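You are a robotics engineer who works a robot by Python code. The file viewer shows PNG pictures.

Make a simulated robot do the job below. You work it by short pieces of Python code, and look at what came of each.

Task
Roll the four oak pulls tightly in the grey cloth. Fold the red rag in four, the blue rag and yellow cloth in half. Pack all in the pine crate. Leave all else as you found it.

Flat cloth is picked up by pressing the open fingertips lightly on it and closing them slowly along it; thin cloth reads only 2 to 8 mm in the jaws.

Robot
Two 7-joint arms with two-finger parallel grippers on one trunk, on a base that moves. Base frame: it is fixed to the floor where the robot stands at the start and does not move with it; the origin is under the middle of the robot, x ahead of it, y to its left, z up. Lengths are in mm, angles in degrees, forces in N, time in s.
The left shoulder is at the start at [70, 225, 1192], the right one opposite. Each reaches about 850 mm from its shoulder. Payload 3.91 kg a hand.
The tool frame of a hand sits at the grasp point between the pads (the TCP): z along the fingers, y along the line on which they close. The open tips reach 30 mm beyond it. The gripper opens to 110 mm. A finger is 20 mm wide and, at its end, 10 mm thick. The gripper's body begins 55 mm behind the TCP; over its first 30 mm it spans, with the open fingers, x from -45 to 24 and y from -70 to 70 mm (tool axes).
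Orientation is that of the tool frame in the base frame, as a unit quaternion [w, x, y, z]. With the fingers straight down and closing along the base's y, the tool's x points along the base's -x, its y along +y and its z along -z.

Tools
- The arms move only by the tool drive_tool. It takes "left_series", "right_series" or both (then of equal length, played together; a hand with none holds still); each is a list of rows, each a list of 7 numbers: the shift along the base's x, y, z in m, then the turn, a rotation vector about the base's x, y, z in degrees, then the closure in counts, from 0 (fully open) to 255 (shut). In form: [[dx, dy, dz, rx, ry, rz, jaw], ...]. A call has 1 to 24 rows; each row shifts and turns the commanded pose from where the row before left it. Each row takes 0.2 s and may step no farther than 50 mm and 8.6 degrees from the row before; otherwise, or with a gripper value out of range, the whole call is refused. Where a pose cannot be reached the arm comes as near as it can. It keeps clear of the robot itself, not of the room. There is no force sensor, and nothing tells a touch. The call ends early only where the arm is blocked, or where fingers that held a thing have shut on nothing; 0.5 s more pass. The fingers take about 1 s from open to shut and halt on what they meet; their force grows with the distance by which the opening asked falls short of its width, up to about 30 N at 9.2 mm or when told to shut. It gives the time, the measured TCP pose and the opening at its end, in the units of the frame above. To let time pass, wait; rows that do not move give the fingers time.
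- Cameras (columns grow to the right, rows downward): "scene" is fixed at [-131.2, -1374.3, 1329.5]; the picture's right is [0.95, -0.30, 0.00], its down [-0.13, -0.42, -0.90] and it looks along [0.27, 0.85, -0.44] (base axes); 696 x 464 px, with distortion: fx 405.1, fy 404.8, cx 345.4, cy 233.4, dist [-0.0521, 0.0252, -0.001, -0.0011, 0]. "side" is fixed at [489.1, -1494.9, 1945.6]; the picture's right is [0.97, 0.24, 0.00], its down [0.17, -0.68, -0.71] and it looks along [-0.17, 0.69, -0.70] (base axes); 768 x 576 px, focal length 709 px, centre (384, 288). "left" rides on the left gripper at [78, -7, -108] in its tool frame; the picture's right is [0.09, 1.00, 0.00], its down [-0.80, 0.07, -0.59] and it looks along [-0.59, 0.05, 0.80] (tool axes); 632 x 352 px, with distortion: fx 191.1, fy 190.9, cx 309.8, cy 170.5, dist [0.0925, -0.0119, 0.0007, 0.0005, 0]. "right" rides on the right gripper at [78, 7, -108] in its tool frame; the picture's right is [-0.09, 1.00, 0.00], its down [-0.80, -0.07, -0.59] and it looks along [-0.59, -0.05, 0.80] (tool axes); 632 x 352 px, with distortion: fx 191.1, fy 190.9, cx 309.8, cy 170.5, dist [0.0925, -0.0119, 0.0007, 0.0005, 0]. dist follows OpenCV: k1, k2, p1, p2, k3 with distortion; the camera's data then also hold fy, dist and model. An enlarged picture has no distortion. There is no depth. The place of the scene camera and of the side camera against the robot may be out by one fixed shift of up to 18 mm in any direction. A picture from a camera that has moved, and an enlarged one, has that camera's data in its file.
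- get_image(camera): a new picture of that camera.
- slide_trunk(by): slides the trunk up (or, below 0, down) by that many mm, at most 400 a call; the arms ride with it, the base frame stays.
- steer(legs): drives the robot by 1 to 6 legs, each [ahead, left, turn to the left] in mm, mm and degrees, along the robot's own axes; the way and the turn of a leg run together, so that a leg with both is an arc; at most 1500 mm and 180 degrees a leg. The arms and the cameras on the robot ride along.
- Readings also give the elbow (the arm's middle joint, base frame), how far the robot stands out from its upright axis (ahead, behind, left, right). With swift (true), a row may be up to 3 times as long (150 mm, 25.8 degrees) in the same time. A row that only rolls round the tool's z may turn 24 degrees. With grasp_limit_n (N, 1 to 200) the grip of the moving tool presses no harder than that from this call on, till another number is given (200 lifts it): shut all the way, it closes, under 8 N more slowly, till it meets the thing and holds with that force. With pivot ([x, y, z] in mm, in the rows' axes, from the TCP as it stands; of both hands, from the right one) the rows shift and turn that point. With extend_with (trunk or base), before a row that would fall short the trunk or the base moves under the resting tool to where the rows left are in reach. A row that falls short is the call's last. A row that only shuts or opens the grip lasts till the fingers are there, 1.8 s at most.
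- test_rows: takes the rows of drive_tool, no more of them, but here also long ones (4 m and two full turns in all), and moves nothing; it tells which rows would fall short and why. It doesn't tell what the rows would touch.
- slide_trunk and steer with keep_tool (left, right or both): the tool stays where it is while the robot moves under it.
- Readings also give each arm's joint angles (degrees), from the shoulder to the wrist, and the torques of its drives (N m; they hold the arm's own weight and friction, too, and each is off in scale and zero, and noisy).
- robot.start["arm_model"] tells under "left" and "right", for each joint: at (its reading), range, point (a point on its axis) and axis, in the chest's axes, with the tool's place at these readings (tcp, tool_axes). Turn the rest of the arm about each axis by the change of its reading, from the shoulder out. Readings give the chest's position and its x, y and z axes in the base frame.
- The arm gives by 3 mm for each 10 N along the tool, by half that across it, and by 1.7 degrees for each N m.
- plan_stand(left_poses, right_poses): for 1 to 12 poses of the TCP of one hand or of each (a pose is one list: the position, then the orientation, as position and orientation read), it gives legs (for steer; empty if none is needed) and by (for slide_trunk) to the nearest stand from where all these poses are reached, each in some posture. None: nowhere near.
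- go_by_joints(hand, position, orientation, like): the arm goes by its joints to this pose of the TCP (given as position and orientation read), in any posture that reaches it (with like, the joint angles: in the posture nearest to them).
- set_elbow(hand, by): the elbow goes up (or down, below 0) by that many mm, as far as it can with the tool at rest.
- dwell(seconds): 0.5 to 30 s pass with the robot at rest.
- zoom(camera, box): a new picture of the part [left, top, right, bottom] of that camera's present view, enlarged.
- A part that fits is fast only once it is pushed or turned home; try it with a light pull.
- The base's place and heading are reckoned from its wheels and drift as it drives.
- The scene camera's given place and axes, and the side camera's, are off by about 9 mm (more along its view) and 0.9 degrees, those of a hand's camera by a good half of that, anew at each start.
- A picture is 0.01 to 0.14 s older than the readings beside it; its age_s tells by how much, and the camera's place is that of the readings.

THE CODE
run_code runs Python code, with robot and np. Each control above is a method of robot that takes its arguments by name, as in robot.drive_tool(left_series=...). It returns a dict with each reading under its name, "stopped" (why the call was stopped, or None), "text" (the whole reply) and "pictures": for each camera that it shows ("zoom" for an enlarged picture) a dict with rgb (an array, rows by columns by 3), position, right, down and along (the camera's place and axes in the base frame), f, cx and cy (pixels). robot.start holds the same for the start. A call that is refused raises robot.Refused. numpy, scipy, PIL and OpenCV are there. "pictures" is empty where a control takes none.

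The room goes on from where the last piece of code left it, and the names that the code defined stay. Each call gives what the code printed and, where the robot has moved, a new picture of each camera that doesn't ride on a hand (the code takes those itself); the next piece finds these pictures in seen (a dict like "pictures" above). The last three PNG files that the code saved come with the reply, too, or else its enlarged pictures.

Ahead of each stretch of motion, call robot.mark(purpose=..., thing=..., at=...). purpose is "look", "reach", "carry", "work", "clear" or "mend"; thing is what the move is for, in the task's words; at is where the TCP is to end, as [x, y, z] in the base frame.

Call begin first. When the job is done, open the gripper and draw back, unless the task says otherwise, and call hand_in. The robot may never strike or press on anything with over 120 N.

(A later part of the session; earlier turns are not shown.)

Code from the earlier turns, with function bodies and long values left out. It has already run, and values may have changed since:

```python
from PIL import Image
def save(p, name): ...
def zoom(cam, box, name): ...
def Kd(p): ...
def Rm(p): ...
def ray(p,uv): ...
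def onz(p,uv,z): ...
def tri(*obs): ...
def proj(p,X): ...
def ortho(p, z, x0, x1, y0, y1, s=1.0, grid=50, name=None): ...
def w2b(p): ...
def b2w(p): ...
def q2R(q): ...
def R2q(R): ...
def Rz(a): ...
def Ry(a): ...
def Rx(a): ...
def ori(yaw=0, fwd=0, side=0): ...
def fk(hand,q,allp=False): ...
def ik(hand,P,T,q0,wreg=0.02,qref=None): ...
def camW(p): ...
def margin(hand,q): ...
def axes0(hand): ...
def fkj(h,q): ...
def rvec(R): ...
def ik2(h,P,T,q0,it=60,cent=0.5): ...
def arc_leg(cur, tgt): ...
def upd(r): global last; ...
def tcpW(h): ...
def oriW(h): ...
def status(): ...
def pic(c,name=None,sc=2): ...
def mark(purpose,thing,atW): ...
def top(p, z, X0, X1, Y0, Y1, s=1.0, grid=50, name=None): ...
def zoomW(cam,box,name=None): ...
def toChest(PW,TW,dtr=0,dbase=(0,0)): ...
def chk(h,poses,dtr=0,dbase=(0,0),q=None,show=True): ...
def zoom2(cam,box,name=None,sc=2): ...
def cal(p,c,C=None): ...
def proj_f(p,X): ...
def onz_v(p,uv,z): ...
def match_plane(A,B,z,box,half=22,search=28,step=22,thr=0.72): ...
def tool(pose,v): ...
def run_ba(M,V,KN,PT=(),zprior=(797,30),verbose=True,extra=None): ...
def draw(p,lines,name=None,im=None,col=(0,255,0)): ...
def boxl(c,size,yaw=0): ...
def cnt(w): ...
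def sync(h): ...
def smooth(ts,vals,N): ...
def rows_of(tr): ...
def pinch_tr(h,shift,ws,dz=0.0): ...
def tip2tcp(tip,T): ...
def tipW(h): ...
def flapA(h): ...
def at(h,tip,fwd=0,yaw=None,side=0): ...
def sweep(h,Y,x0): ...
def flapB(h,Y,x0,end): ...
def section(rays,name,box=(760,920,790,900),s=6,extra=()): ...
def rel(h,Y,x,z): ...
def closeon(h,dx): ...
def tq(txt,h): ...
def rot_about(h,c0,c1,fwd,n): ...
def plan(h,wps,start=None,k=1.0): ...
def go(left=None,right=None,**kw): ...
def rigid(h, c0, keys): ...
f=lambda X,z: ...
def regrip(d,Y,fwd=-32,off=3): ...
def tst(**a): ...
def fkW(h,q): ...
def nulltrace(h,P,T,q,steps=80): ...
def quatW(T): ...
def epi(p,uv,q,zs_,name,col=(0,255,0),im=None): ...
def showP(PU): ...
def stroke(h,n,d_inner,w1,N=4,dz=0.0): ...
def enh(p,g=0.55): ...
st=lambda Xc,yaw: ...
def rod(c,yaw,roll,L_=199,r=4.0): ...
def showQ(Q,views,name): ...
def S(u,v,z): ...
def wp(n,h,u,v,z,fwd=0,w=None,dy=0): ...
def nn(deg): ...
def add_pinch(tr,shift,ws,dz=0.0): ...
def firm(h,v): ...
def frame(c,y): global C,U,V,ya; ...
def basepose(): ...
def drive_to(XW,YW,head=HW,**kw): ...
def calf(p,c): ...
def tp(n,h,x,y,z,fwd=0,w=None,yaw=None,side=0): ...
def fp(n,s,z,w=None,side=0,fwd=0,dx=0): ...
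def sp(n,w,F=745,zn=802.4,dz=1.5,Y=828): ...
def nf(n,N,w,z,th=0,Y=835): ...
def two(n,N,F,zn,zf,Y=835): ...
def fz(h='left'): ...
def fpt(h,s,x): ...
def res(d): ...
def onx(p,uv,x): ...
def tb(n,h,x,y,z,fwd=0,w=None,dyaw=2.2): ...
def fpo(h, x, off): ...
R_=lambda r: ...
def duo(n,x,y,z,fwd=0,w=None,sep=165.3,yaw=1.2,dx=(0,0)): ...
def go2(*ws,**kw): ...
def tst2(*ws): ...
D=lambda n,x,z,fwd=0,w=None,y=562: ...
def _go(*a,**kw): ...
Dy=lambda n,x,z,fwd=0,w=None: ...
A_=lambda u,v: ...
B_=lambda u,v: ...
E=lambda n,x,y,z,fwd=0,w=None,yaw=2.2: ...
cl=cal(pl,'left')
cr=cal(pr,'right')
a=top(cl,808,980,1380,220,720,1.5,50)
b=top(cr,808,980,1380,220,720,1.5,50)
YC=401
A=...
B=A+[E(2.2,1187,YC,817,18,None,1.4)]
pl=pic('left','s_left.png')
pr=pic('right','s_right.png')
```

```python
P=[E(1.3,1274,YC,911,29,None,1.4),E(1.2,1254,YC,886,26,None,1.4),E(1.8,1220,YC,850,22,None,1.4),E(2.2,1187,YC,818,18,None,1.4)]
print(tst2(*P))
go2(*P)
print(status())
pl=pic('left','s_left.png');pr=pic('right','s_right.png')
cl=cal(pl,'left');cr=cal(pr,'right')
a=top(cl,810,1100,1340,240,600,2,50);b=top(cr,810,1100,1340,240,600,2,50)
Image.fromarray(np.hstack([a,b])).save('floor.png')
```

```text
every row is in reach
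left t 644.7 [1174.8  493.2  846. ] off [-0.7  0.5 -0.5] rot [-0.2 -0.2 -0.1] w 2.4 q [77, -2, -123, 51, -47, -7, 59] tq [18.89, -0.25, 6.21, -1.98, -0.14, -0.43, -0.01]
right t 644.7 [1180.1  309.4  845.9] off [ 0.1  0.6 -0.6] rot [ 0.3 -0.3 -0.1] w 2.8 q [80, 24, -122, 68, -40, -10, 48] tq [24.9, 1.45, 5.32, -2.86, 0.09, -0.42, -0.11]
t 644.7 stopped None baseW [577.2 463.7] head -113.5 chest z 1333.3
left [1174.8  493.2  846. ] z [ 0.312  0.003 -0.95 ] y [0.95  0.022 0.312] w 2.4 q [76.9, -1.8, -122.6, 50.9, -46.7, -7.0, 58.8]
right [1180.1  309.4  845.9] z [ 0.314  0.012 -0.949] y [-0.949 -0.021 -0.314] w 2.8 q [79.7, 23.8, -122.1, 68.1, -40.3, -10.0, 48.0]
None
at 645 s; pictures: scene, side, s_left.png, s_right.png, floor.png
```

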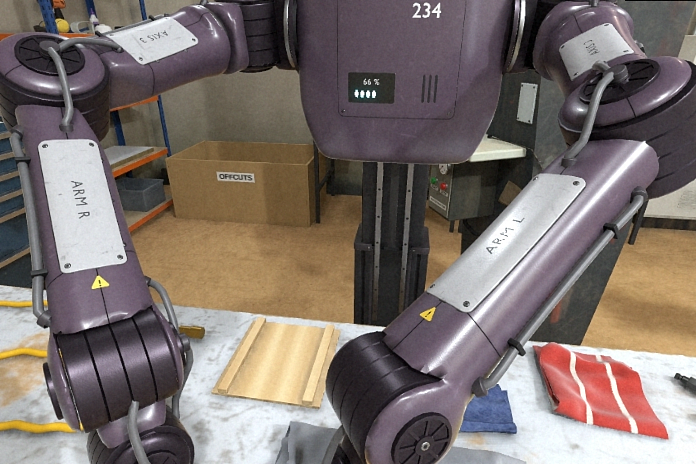

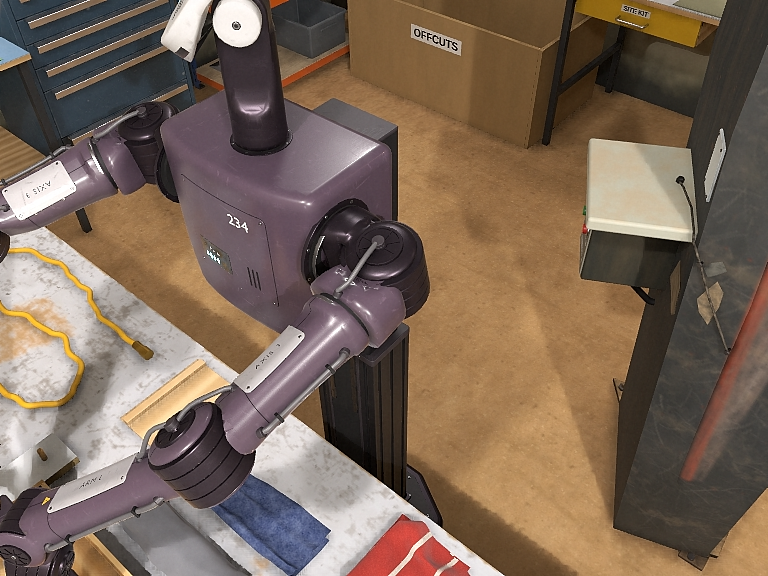

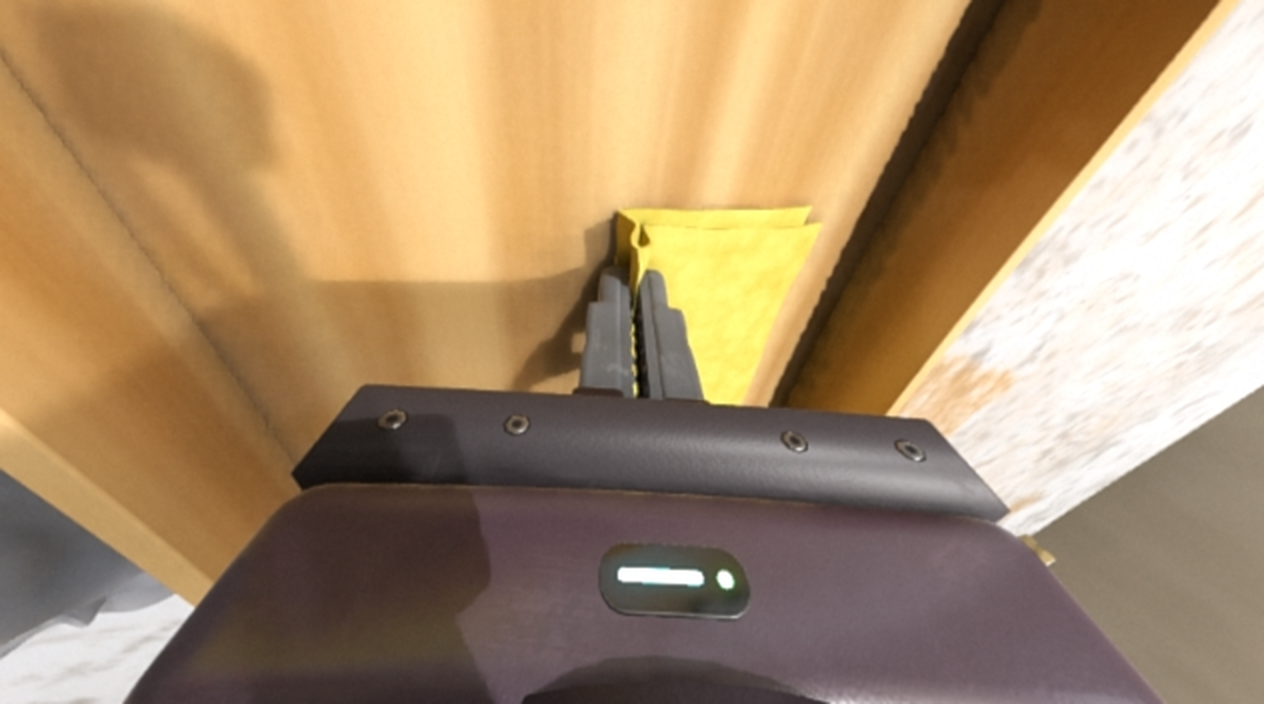

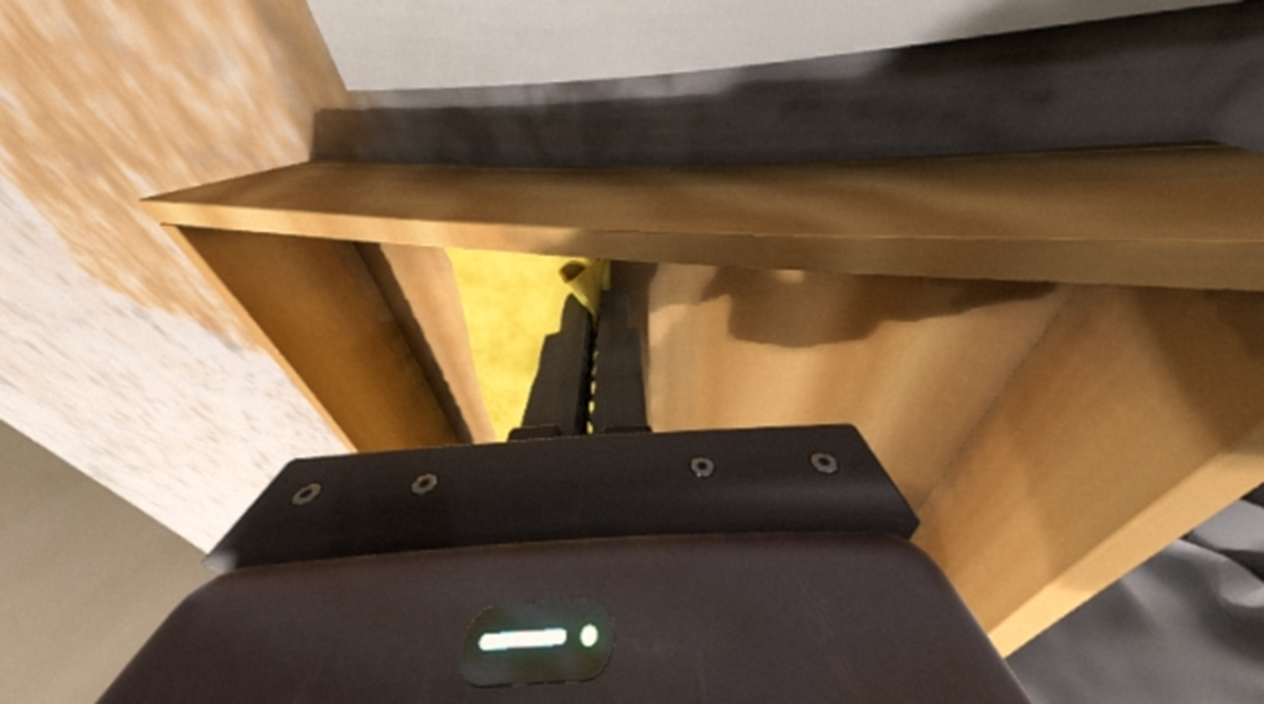

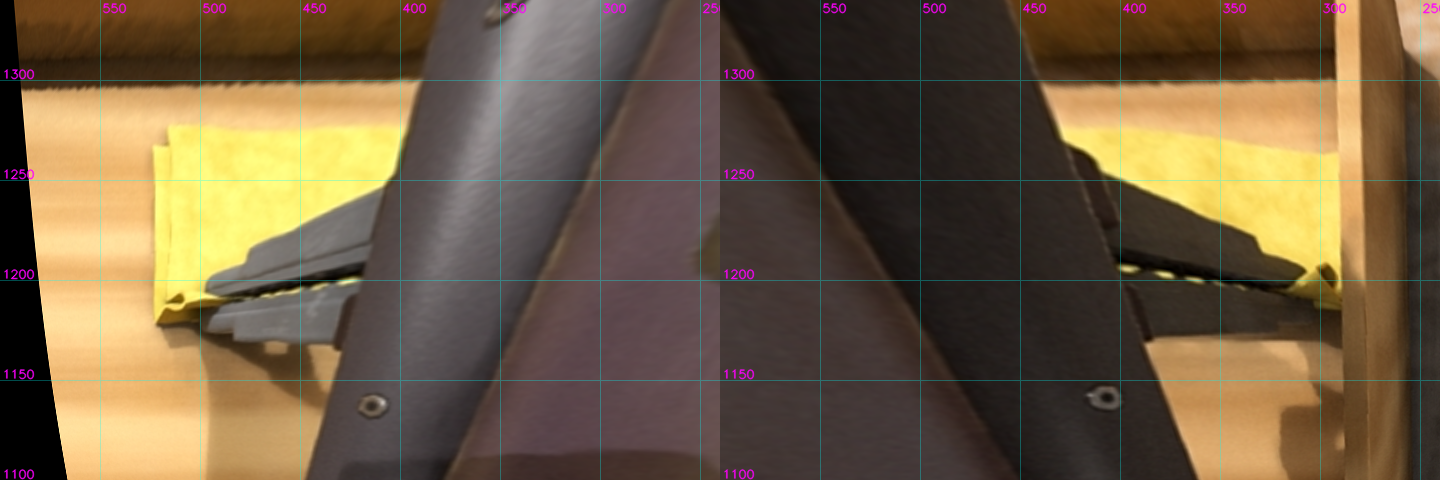

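```python
P=[E(1.5,1184,YC,816,18,14,1.4),E(1.5,1180,YC,816,18,30,1.4),E(1.5,1166,YC,820,17,32,1.4),E(1.5,1150,YC+2,850,15,32,1.4),E(2.4,1128,YC+25,935,10,32,1.4)]
print(tst2(*P))
mark('clear','yellow cloth',P[-1]['left'][1])
go2(*P)
print(status())
pl=pic('left','s_left.png');pr=pic('right','s_right.png')
cl=cal(pl,'left');cr=cal(pr,'right')
a=top(cl,810,1100,1340,240,600,2,50);b=top(cr,810,1100,1340,240,600,2,50)
Image.fromarray(np.hstack([a,b])).save('floor.png')
```

```text
every row is in reach
left t 647.4 [1119.8  519.3  964.8] off [-0.7  1.4  0.3] rot [ 0.2 -0.3 -0.1] w 31.2 q [92, 12, -114, 79, -63, -3, 68] tq [19.03, -0.27, 9.29, -1.2, 0.16, -0.07, -0.02]
right t 647.4 [1124.4  335.   965.1] off [-0.6  1.1  0.6] rot [-0.  -0.2 -0. ] w 31.2 q [94, 30, -116, 89, -61, -5, 59] tq [23.61, -0.14, 7.4, -1.5, 0.2, -0.19, 0.01]
t 647.4 stopped None baseW [577.2 463.7] head -113.5 chest z 1333.0
left [1119.8  519.3  964.8] z [ 0.178  0.008 -0.984] y [0.984 0.022 0.178] w 31.2 q [92.3, 12.3, -114.2, 79.3, -63.1, -3.3, 67.5]
right [1124.4  335.   965.1] z [ 0.177  0.003 -0.984] y [-0.984 -0.024 -0.177] w 31.2 q [93.7, 29.9, -115.5, 88.8, -61.1, -5.4, 59.2]
None
at 647 s; pictures: scene, side, s_left.png, s_right.png, floor.png
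```

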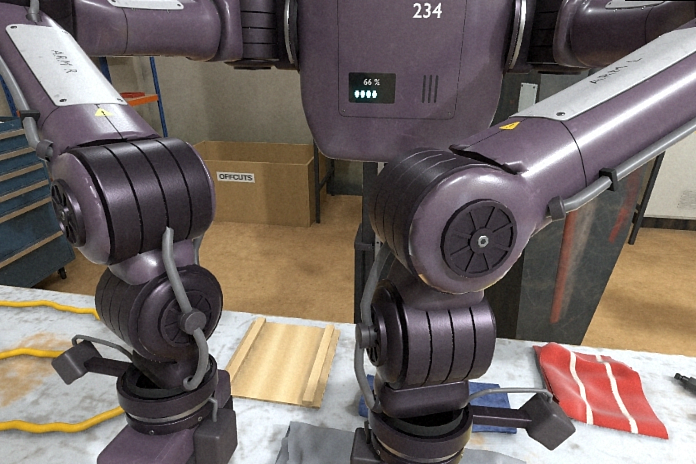

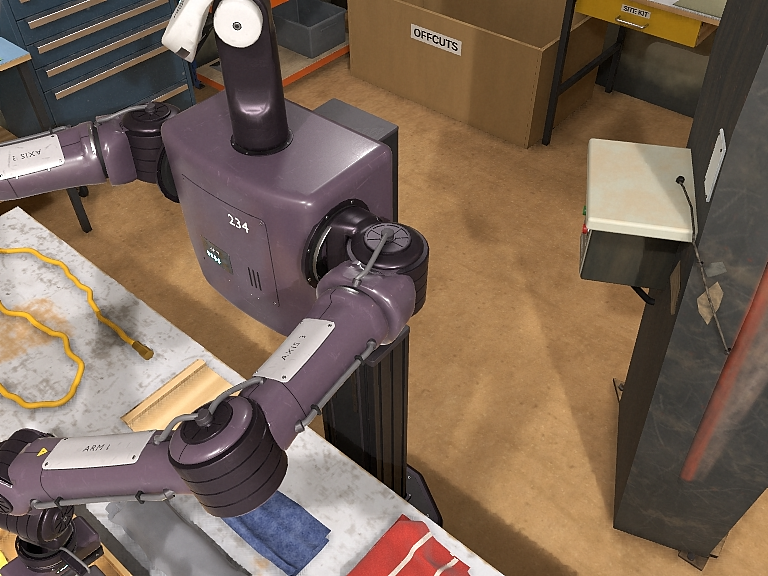

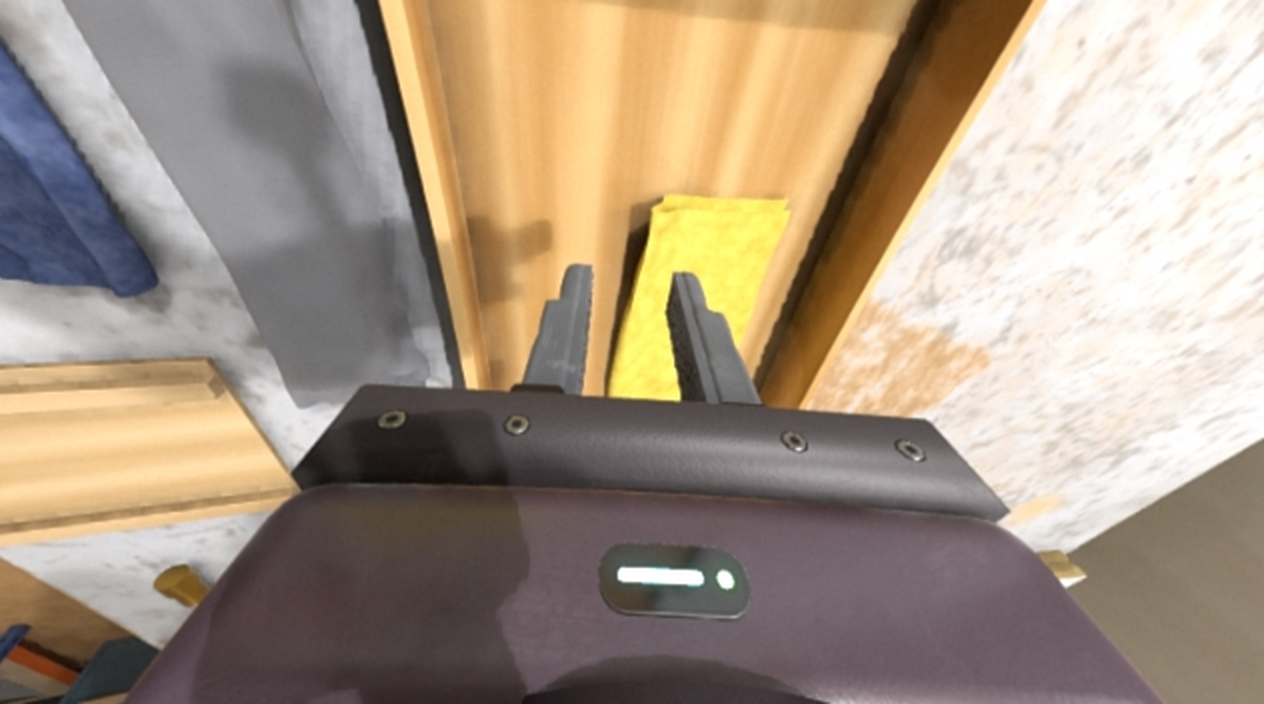

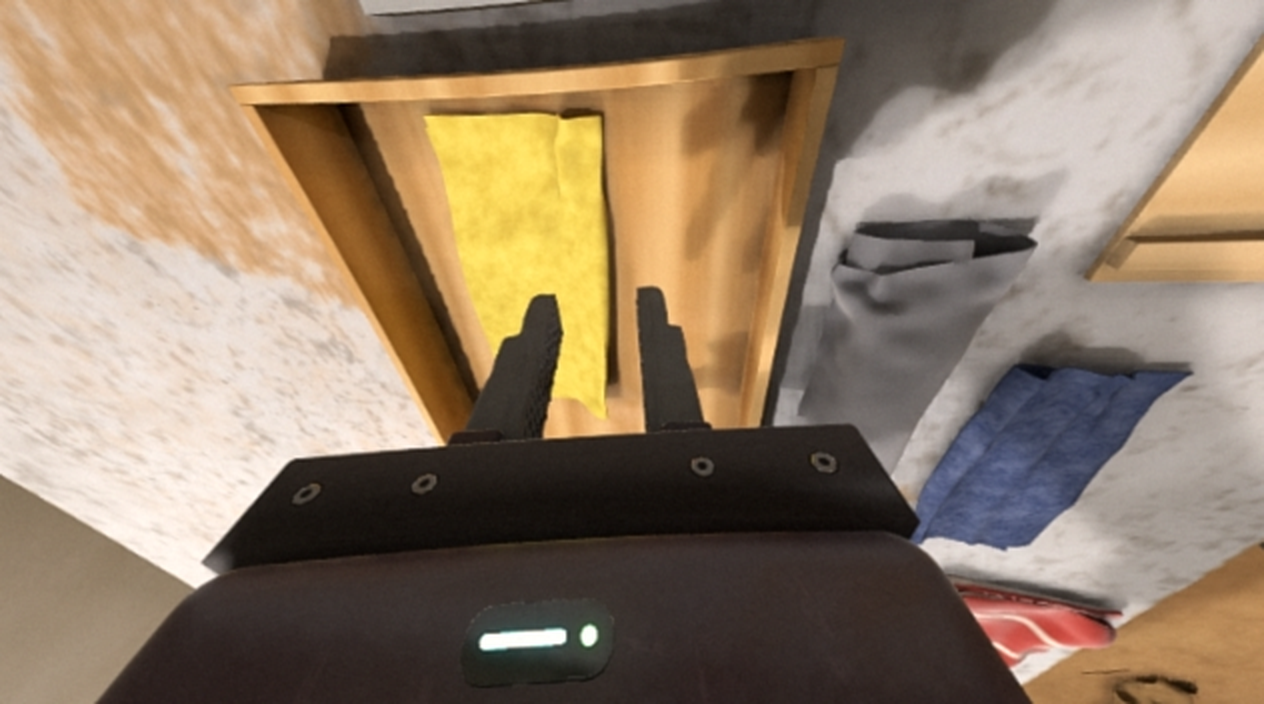

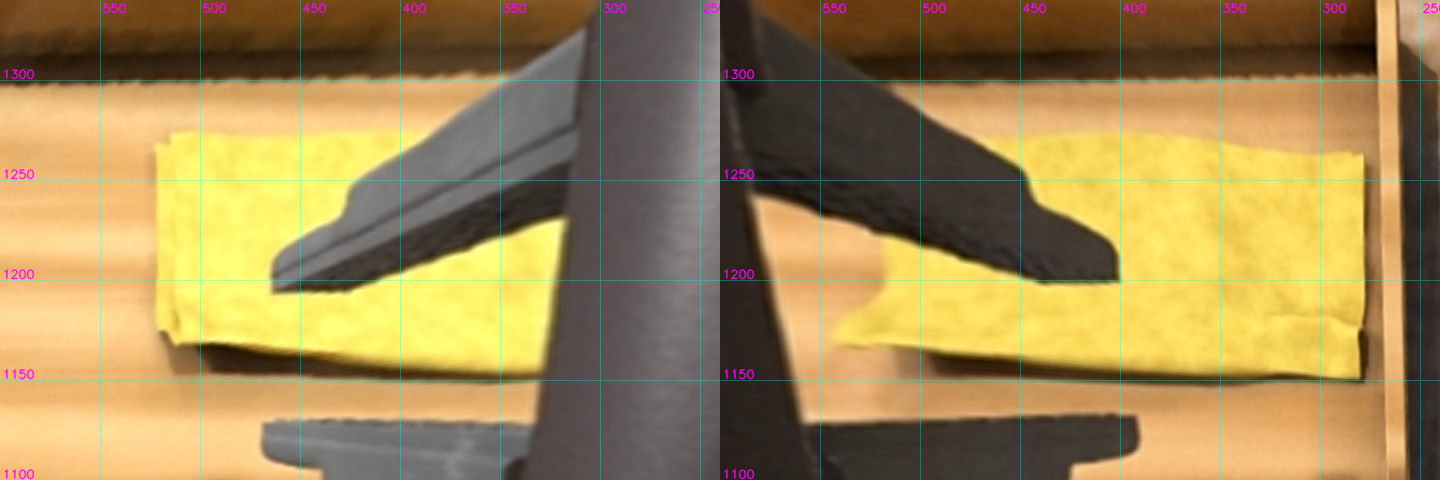

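```python
Bq=lambda n,x,y,z,fwd=0,w=None,yaw=1.6,sep=163.5,dx=(0,0): duo(n,x,y,z,fwd,w,sep=sep,yaw=yaw,dx=dx)
P=[Bq(3.2,1000,500,935,4,32,sep=174),Bq(3.8,872,560,875,0,32)]
print(tst2(*P))
for h in('left','right'): chk(h,[(w[h][1],w[h][2]) for w in P+[Bq(2,862,561,801,0),Bq(2,875,561,900,0),Bq(2,900,550,985,3)]])
mark('reach','blue rag',Bq(2,862,561,801,0)['left'][1])
go2(*P)
print(status())
pl=pic('left','s_left.png');pr=pic('right','s_right.png')
cl=cal(pl,'left');cr=cal(pr,'right')
a=top(cl,804,740,1020,420,720,2.5,20);b=top(cr,804,740,1020,420,720,2.5,20)
Image.fromarray(np.hstack([a,b])).save('floor.png')
```

```text
every row is in reach
left [995. 587. 965.] err 0 worst 0 margin 15 [  91.   32. -111.  108.  -69.  -10.   75.] elbow [332. 369.  -3.]
left [870. 642. 905.] err 0 worst 0 margin 16 [  74.   48. -110.  123.  -68.  -26.   72.] elbow [269. 440. -66.]
left [860. 643. 831.] err 0 worst 0 margin 22 [ 52.  49. -99. 113. -62. -36.  57.] elbow [ 234.  440. -133.]
left [873. 643. 930.] err 0 worst 0 margin 11 [  75.   50. -106.  126.  -73.  -24.   74.] elbow [266. 445. -60.]
left [ 896.  632. 1015.] err 0 worst 0 margin 10 [ 100.   46. -114.  134.  -73.   -9.   86.] elbow [287. 430.  30.]
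right [1000.  413.  965.] err 0 worst 0 margin 15 [  91.   24. -111.  104.  -69.   -9.   80.] elbow [ 348. -327.   -2.]
right [874. 478. 905.] err 0 worst 0 margin 16 [  80.    9. -114.  108.  -68.  -17.   98.] elbow [ 360. -253.  -57.]
right [864. 479. 831.] err 0 worst 0 margin 17 [  63.   11. -110.   97.  -67.  -29.   85.] elbow [ 330. -262. -139.]
right [877. 479. 930.] err 0 worst 0 margin 15 [  84.    9. -113.  111.  -69.  -14.  100.] elbow [ 363. -253.  -36.]
right [ 901.  468. 1015.] err 0 worst 0 margin 17 [ 103.   11. -113.  120.  -67.   -1.  107.] elbow [ 358. -261.   64.]
left t 650.2 [869.5 643.  905.4] off [-0.2  1.2  0.4] rot [-0.  -0.4  0.2] w 31.2 q [88, 43, -127, 125, -58, -23, 76] tq [11.65, -0.25, 6.69, 2.34, 0.02, -0.11, 0.04]
right t 650.2 [874.9 479.7 905.4] off [0.6 1.4 0.4] rot [-0.   0.   0.1] w 31.2 q [81, 8, -114, 108, -68, -17, 98] tq [18.22, -0.6, 6.72, 2.87, -0.02, 0.04, 0.01]
t 650.2 stopped None baseW [577.2 463.7] head -113.5 chest z 1332.7
left [869.5 643.  905.4] z [ 0.006 -0.001 -1.   ] y [0.999 0.032 0.006] w 31.2 q [88.0, 43.4, -126.7, 125.2, -58.0, -22.6, 75.8]
right [874.9 479.7 905.4] z [ 0.  0. -1.] y [-1.   -0.03  0.  ] w 31.2 q [80.9, 8.5, -114.5, 108.0, -67.9, -16.6, 98.2]
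None
at 650 s; pictures: scene, side, s_left.png, s_right.png, floor.png
```

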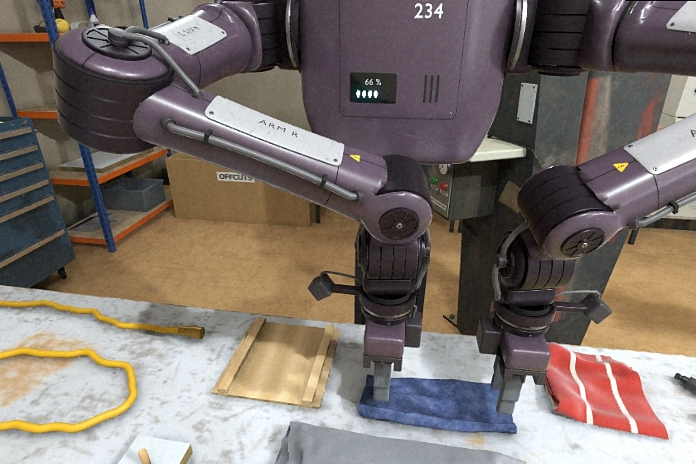

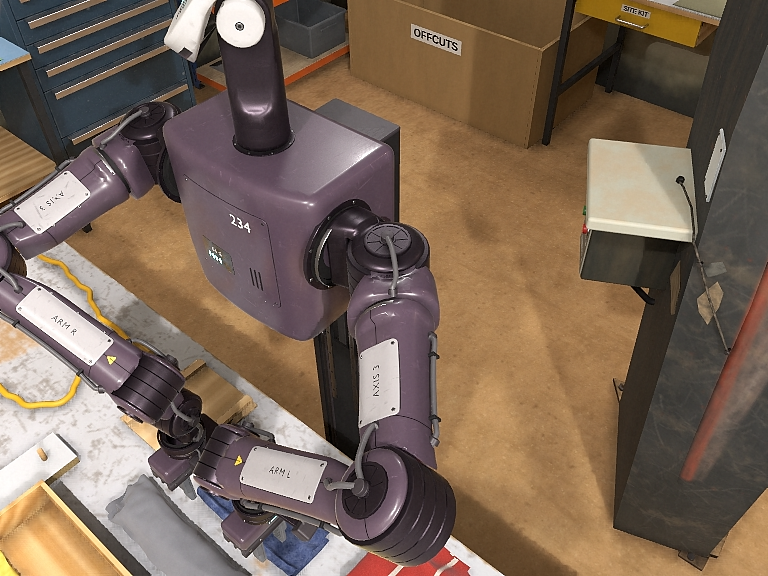

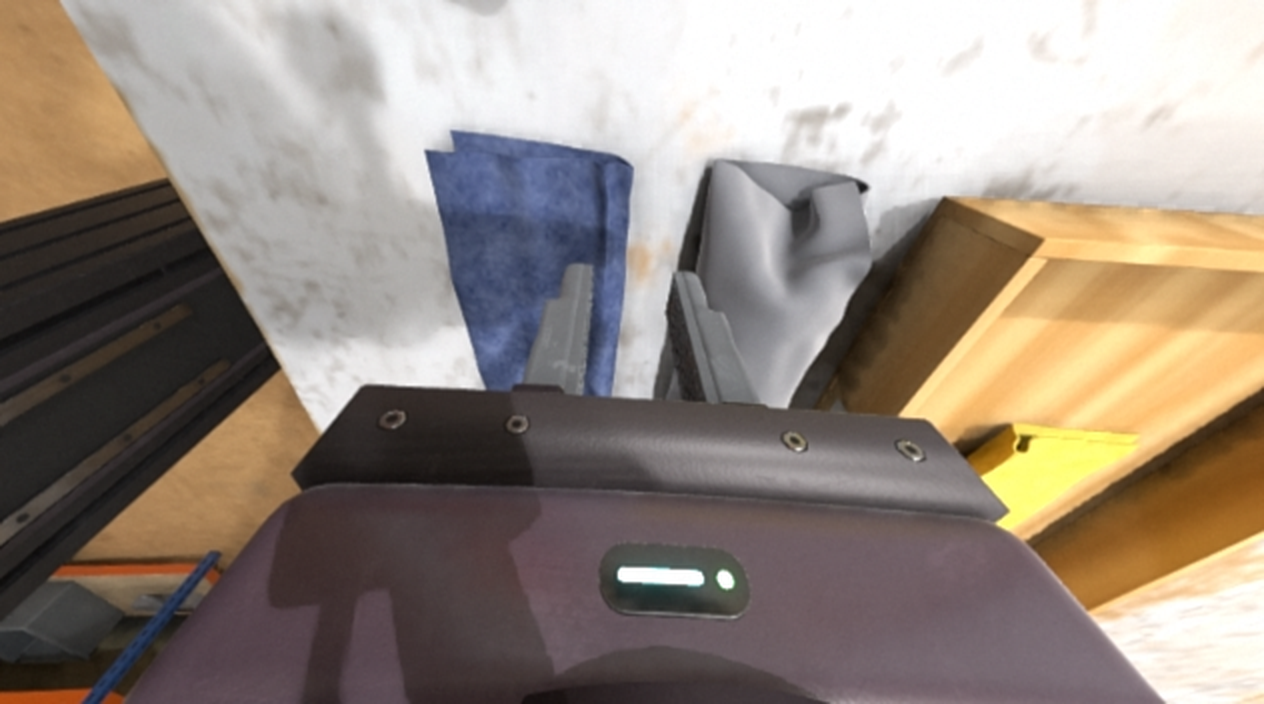

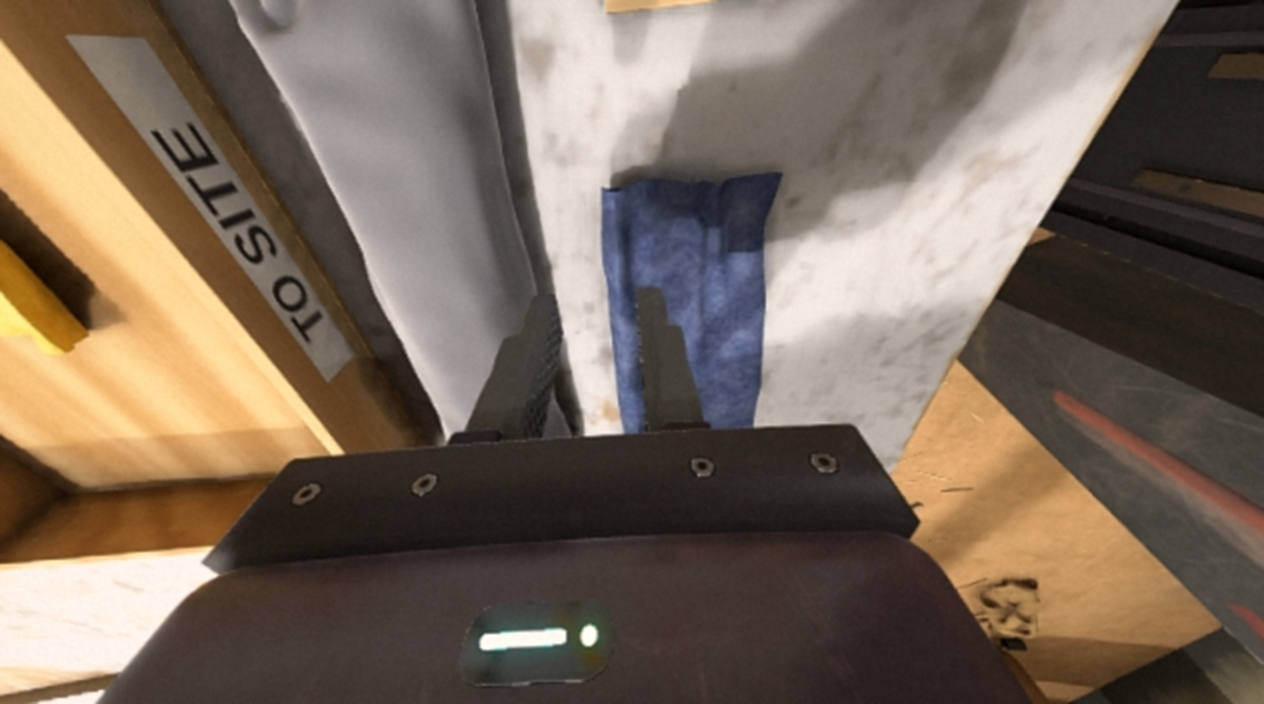

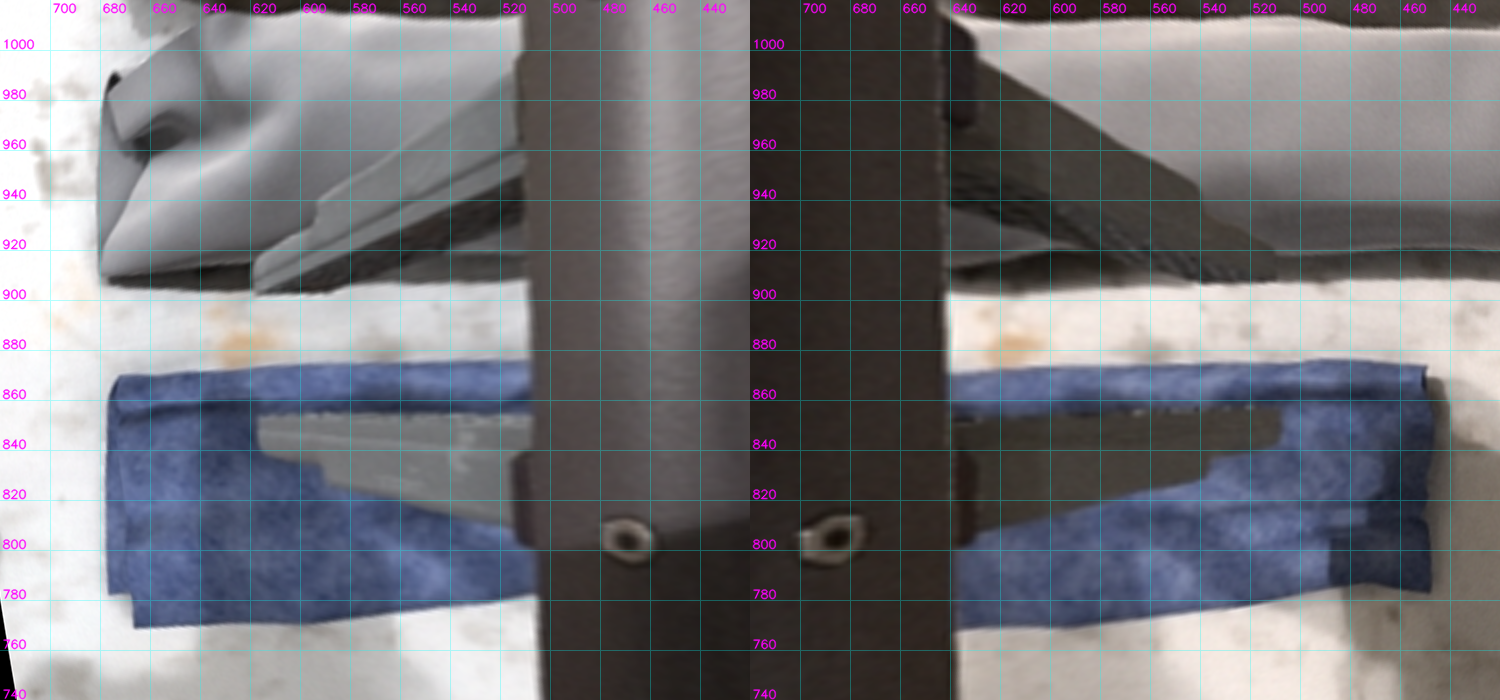

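```python
zl=zoom2('left',[200,40,340,160],'zl.png');zr=zoom2('right',[280,60,420,180],'zr.png');zs=zoom2('scene',[345,355,535,450],'zs.png')
```

```text
at 650 s; pictures: zl.png, zr.png, zs.png
```

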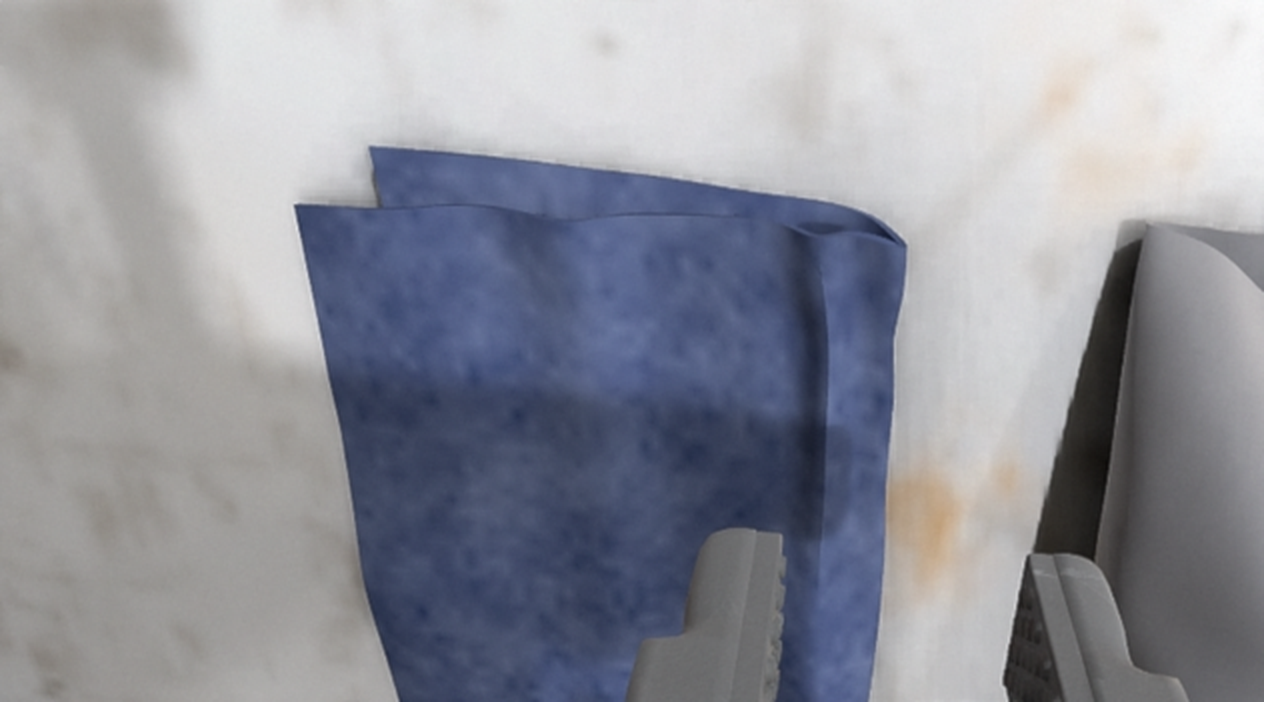

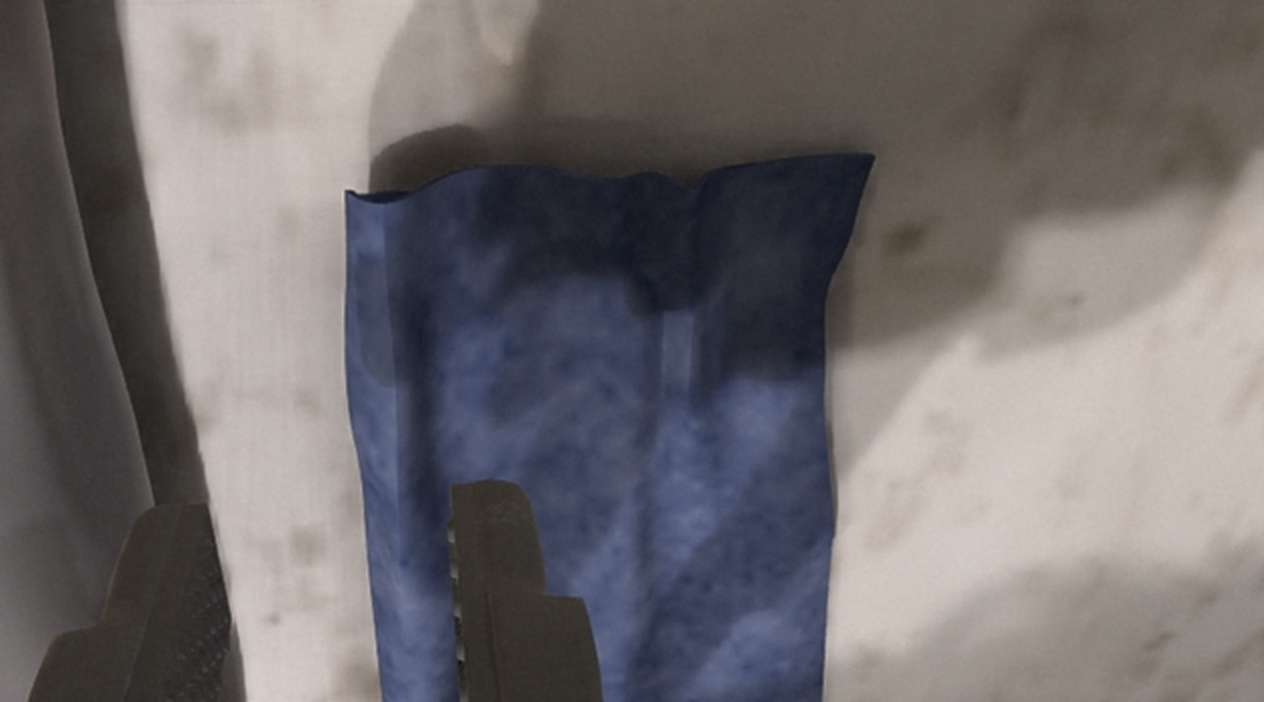

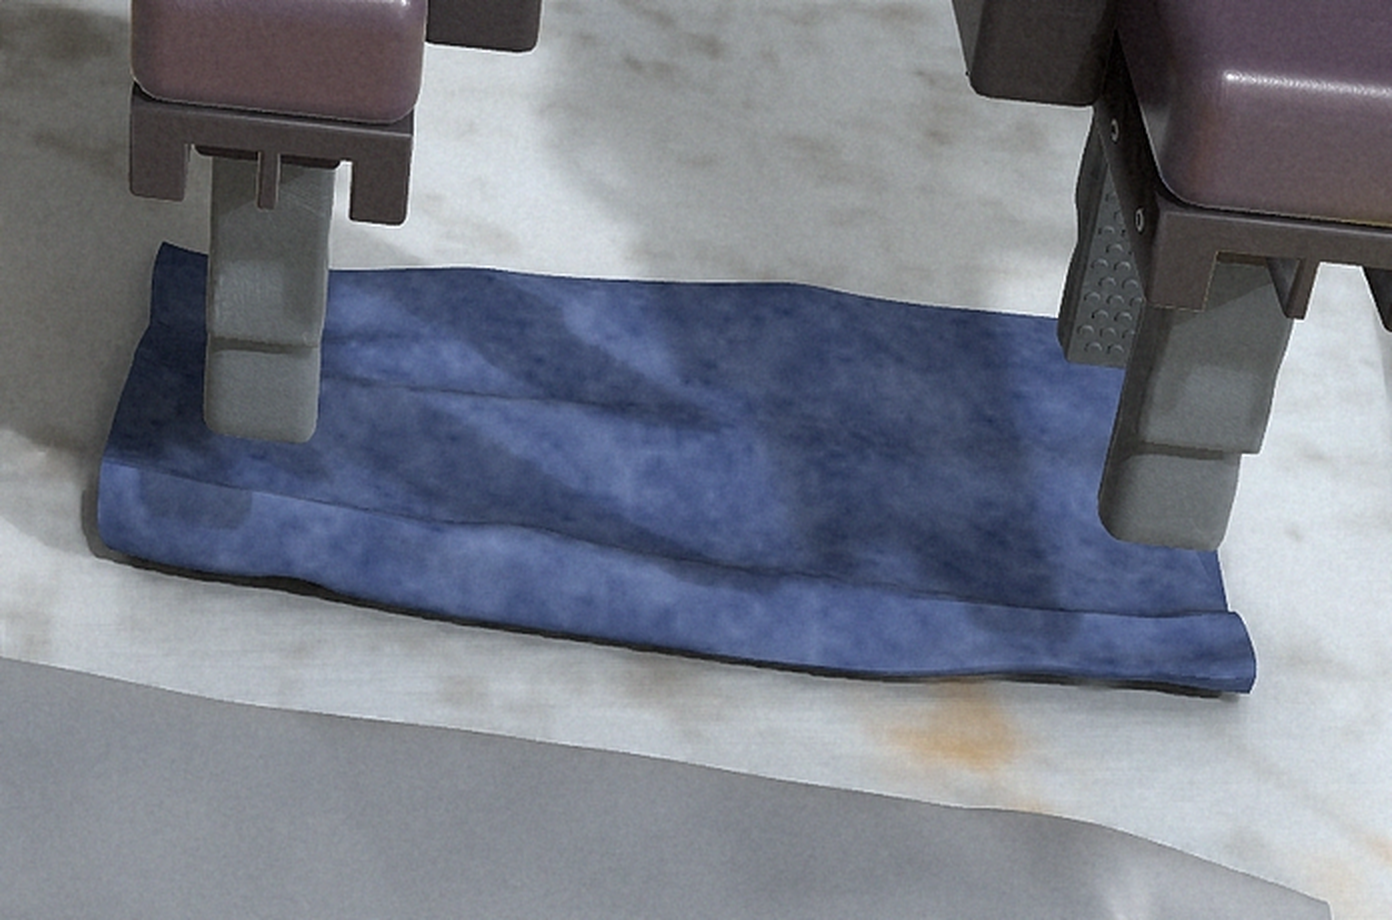

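```python
BX,BY=863.2,561
go2(Bq(2.2,864,BY,822,0,32,1.4),Bq(2.0,BX,BY,800.7,0,32,1.4))
print(status())
zl=zoom2('left',[220,40,420,200],'zl.png');zr=zoom2('right',[200,40,400,200],'zr.png')
```

```text
left t 651.7 [861.3 643.7 832.3] off [0.1 1.  1.6] rot [ 0.1 -0.2 -0.1] w 30.8 q [75, 41, -126, 114, -50, -28, 66] tq [10.56, 0.59, 5.56, 3.03, 0.07, 0.15, 0.13]
right t 651.7 [865.3 480.9 832.3] off [0.1 1.6 1.6] rot [-0.1  0.1 -0.1] w 31.2 q [72, 6, -121, 98, -60, -22, 92] tq [15.47, -0.63, 5.56, 2.89, 0.19, 0.12, -0.11]
t 651.7 stopped None baseW [577.2 463.7] head -113.5 chest z 1332.9
left [861.3 643.7 832.3] z [ 0.004  0.001 -1.   ] y [1.    0.022 0.004] w 30.8 q [74.8, 41.4, -126.2, 114.4, -50.0, -28.4, 65.8]
right [865.3 480.9 832.3] z [-0.001 -0.002 -1.   ] y [-1.    -0.022  0.002] w 31.2 q [72.5, 5.8, -120.7, 98.1, -60.0, -21.6, 91.7]
None
at 652 s; pictures: scene, side, zl.png, zr.png
```

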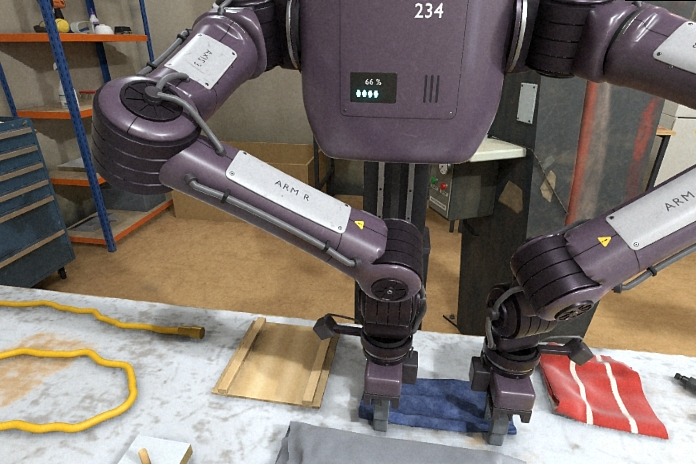

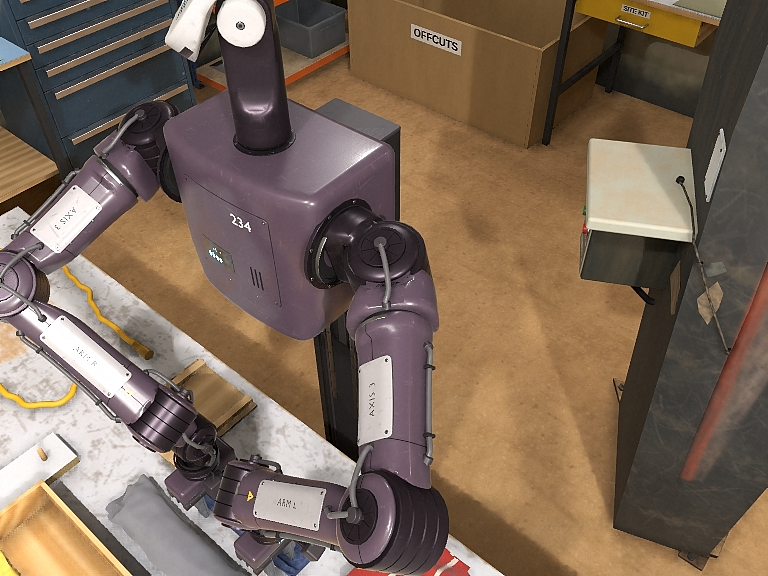

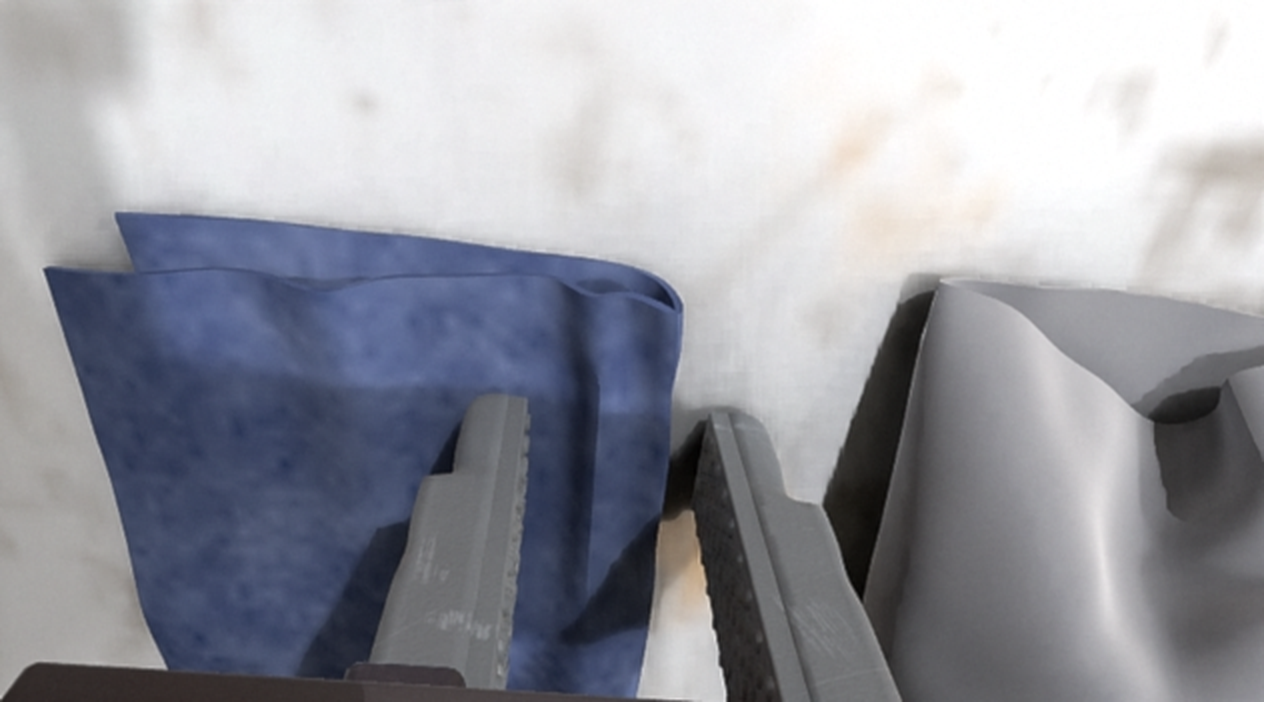

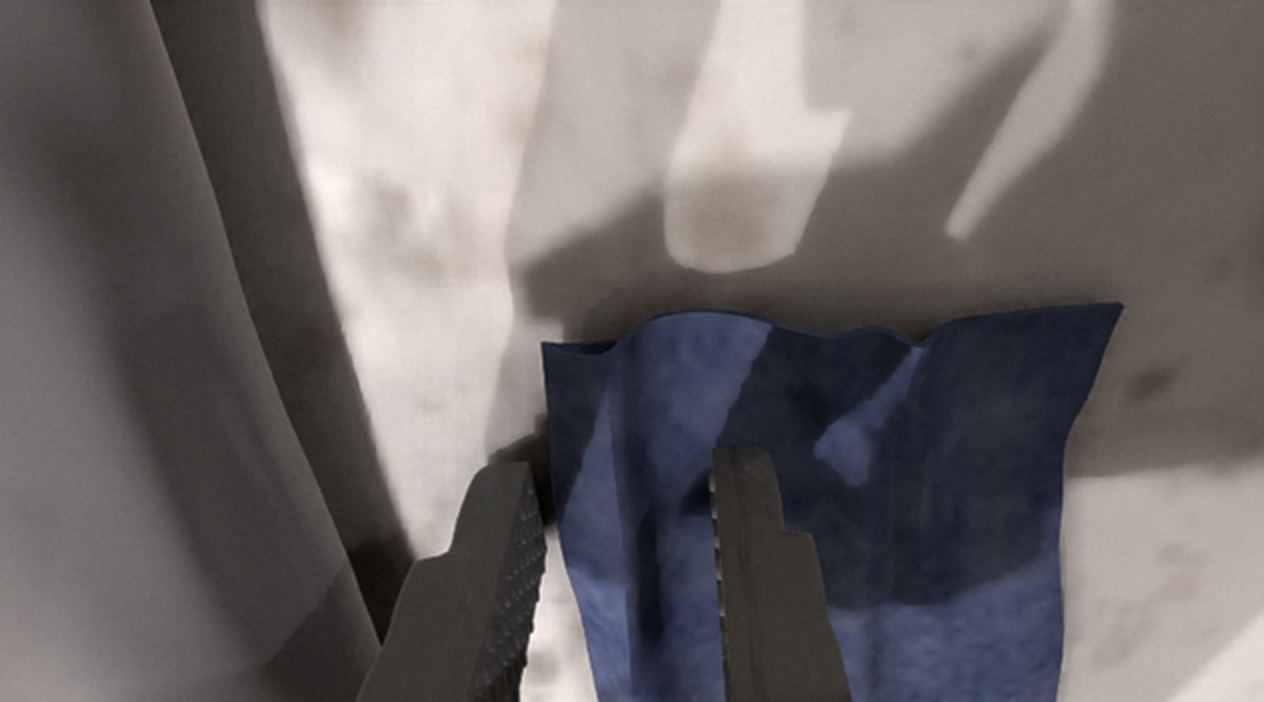

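```python
go2(Bq(6,BX,BY,800.7,0,0,1.4),Bq(2,BX,BY,800.7,0,0,1.4))
print(status())
zl=zoom2('left',[220,40,420,200],'zl.png');zr=zoom2('right',[200,40,400,200],'zr.png');zs=zoom2('scene',[345,355,535,450],'zs.png')
```

```text
left t 659.7 [860.9 643.4 832.3] off [-0.3  0.7  1.6] rot [-0.   0.1 -0.1] w 3.2 q [75, 42, -126, 114, -50, -28, 66] tq [10.81, 0.85, 5.38, 2.38, 0.04, -0.19, 0.15]
right t 659.7 [864.6 481.2 832.3] off [-0.6  1.9  1.6] rot [0.1 0.1 0.3] w 3.2 q [72, 6, -121, 98, -60, -22, 91] tq [16.42, -0.41, 5.21, 2.86, 0.0, -0.08, -0.05]
t 659.7 stopped None baseW [577.2 463.7] head -113.5 chest z 1332.7
left [860.9 643.4 832.3] z [-0.002 -0.    -1.   ] y [ 1.     0.022 -0.002] w 3.2 q [74.8, 41.5, -126.0, 114.3, -50.2, -28.2, 65.8]
right [864.6 481.2 832.3] z [-0.002  0.001 -1.   ] y [-1.    -0.03   0.002] w 3.2 q [72.5, 6.0, -120.7, 98.3, -59.8, -21.7, 91.2]
None
at 660 s; pictures: scene, side, zl.png, zr.png, zs.png
```

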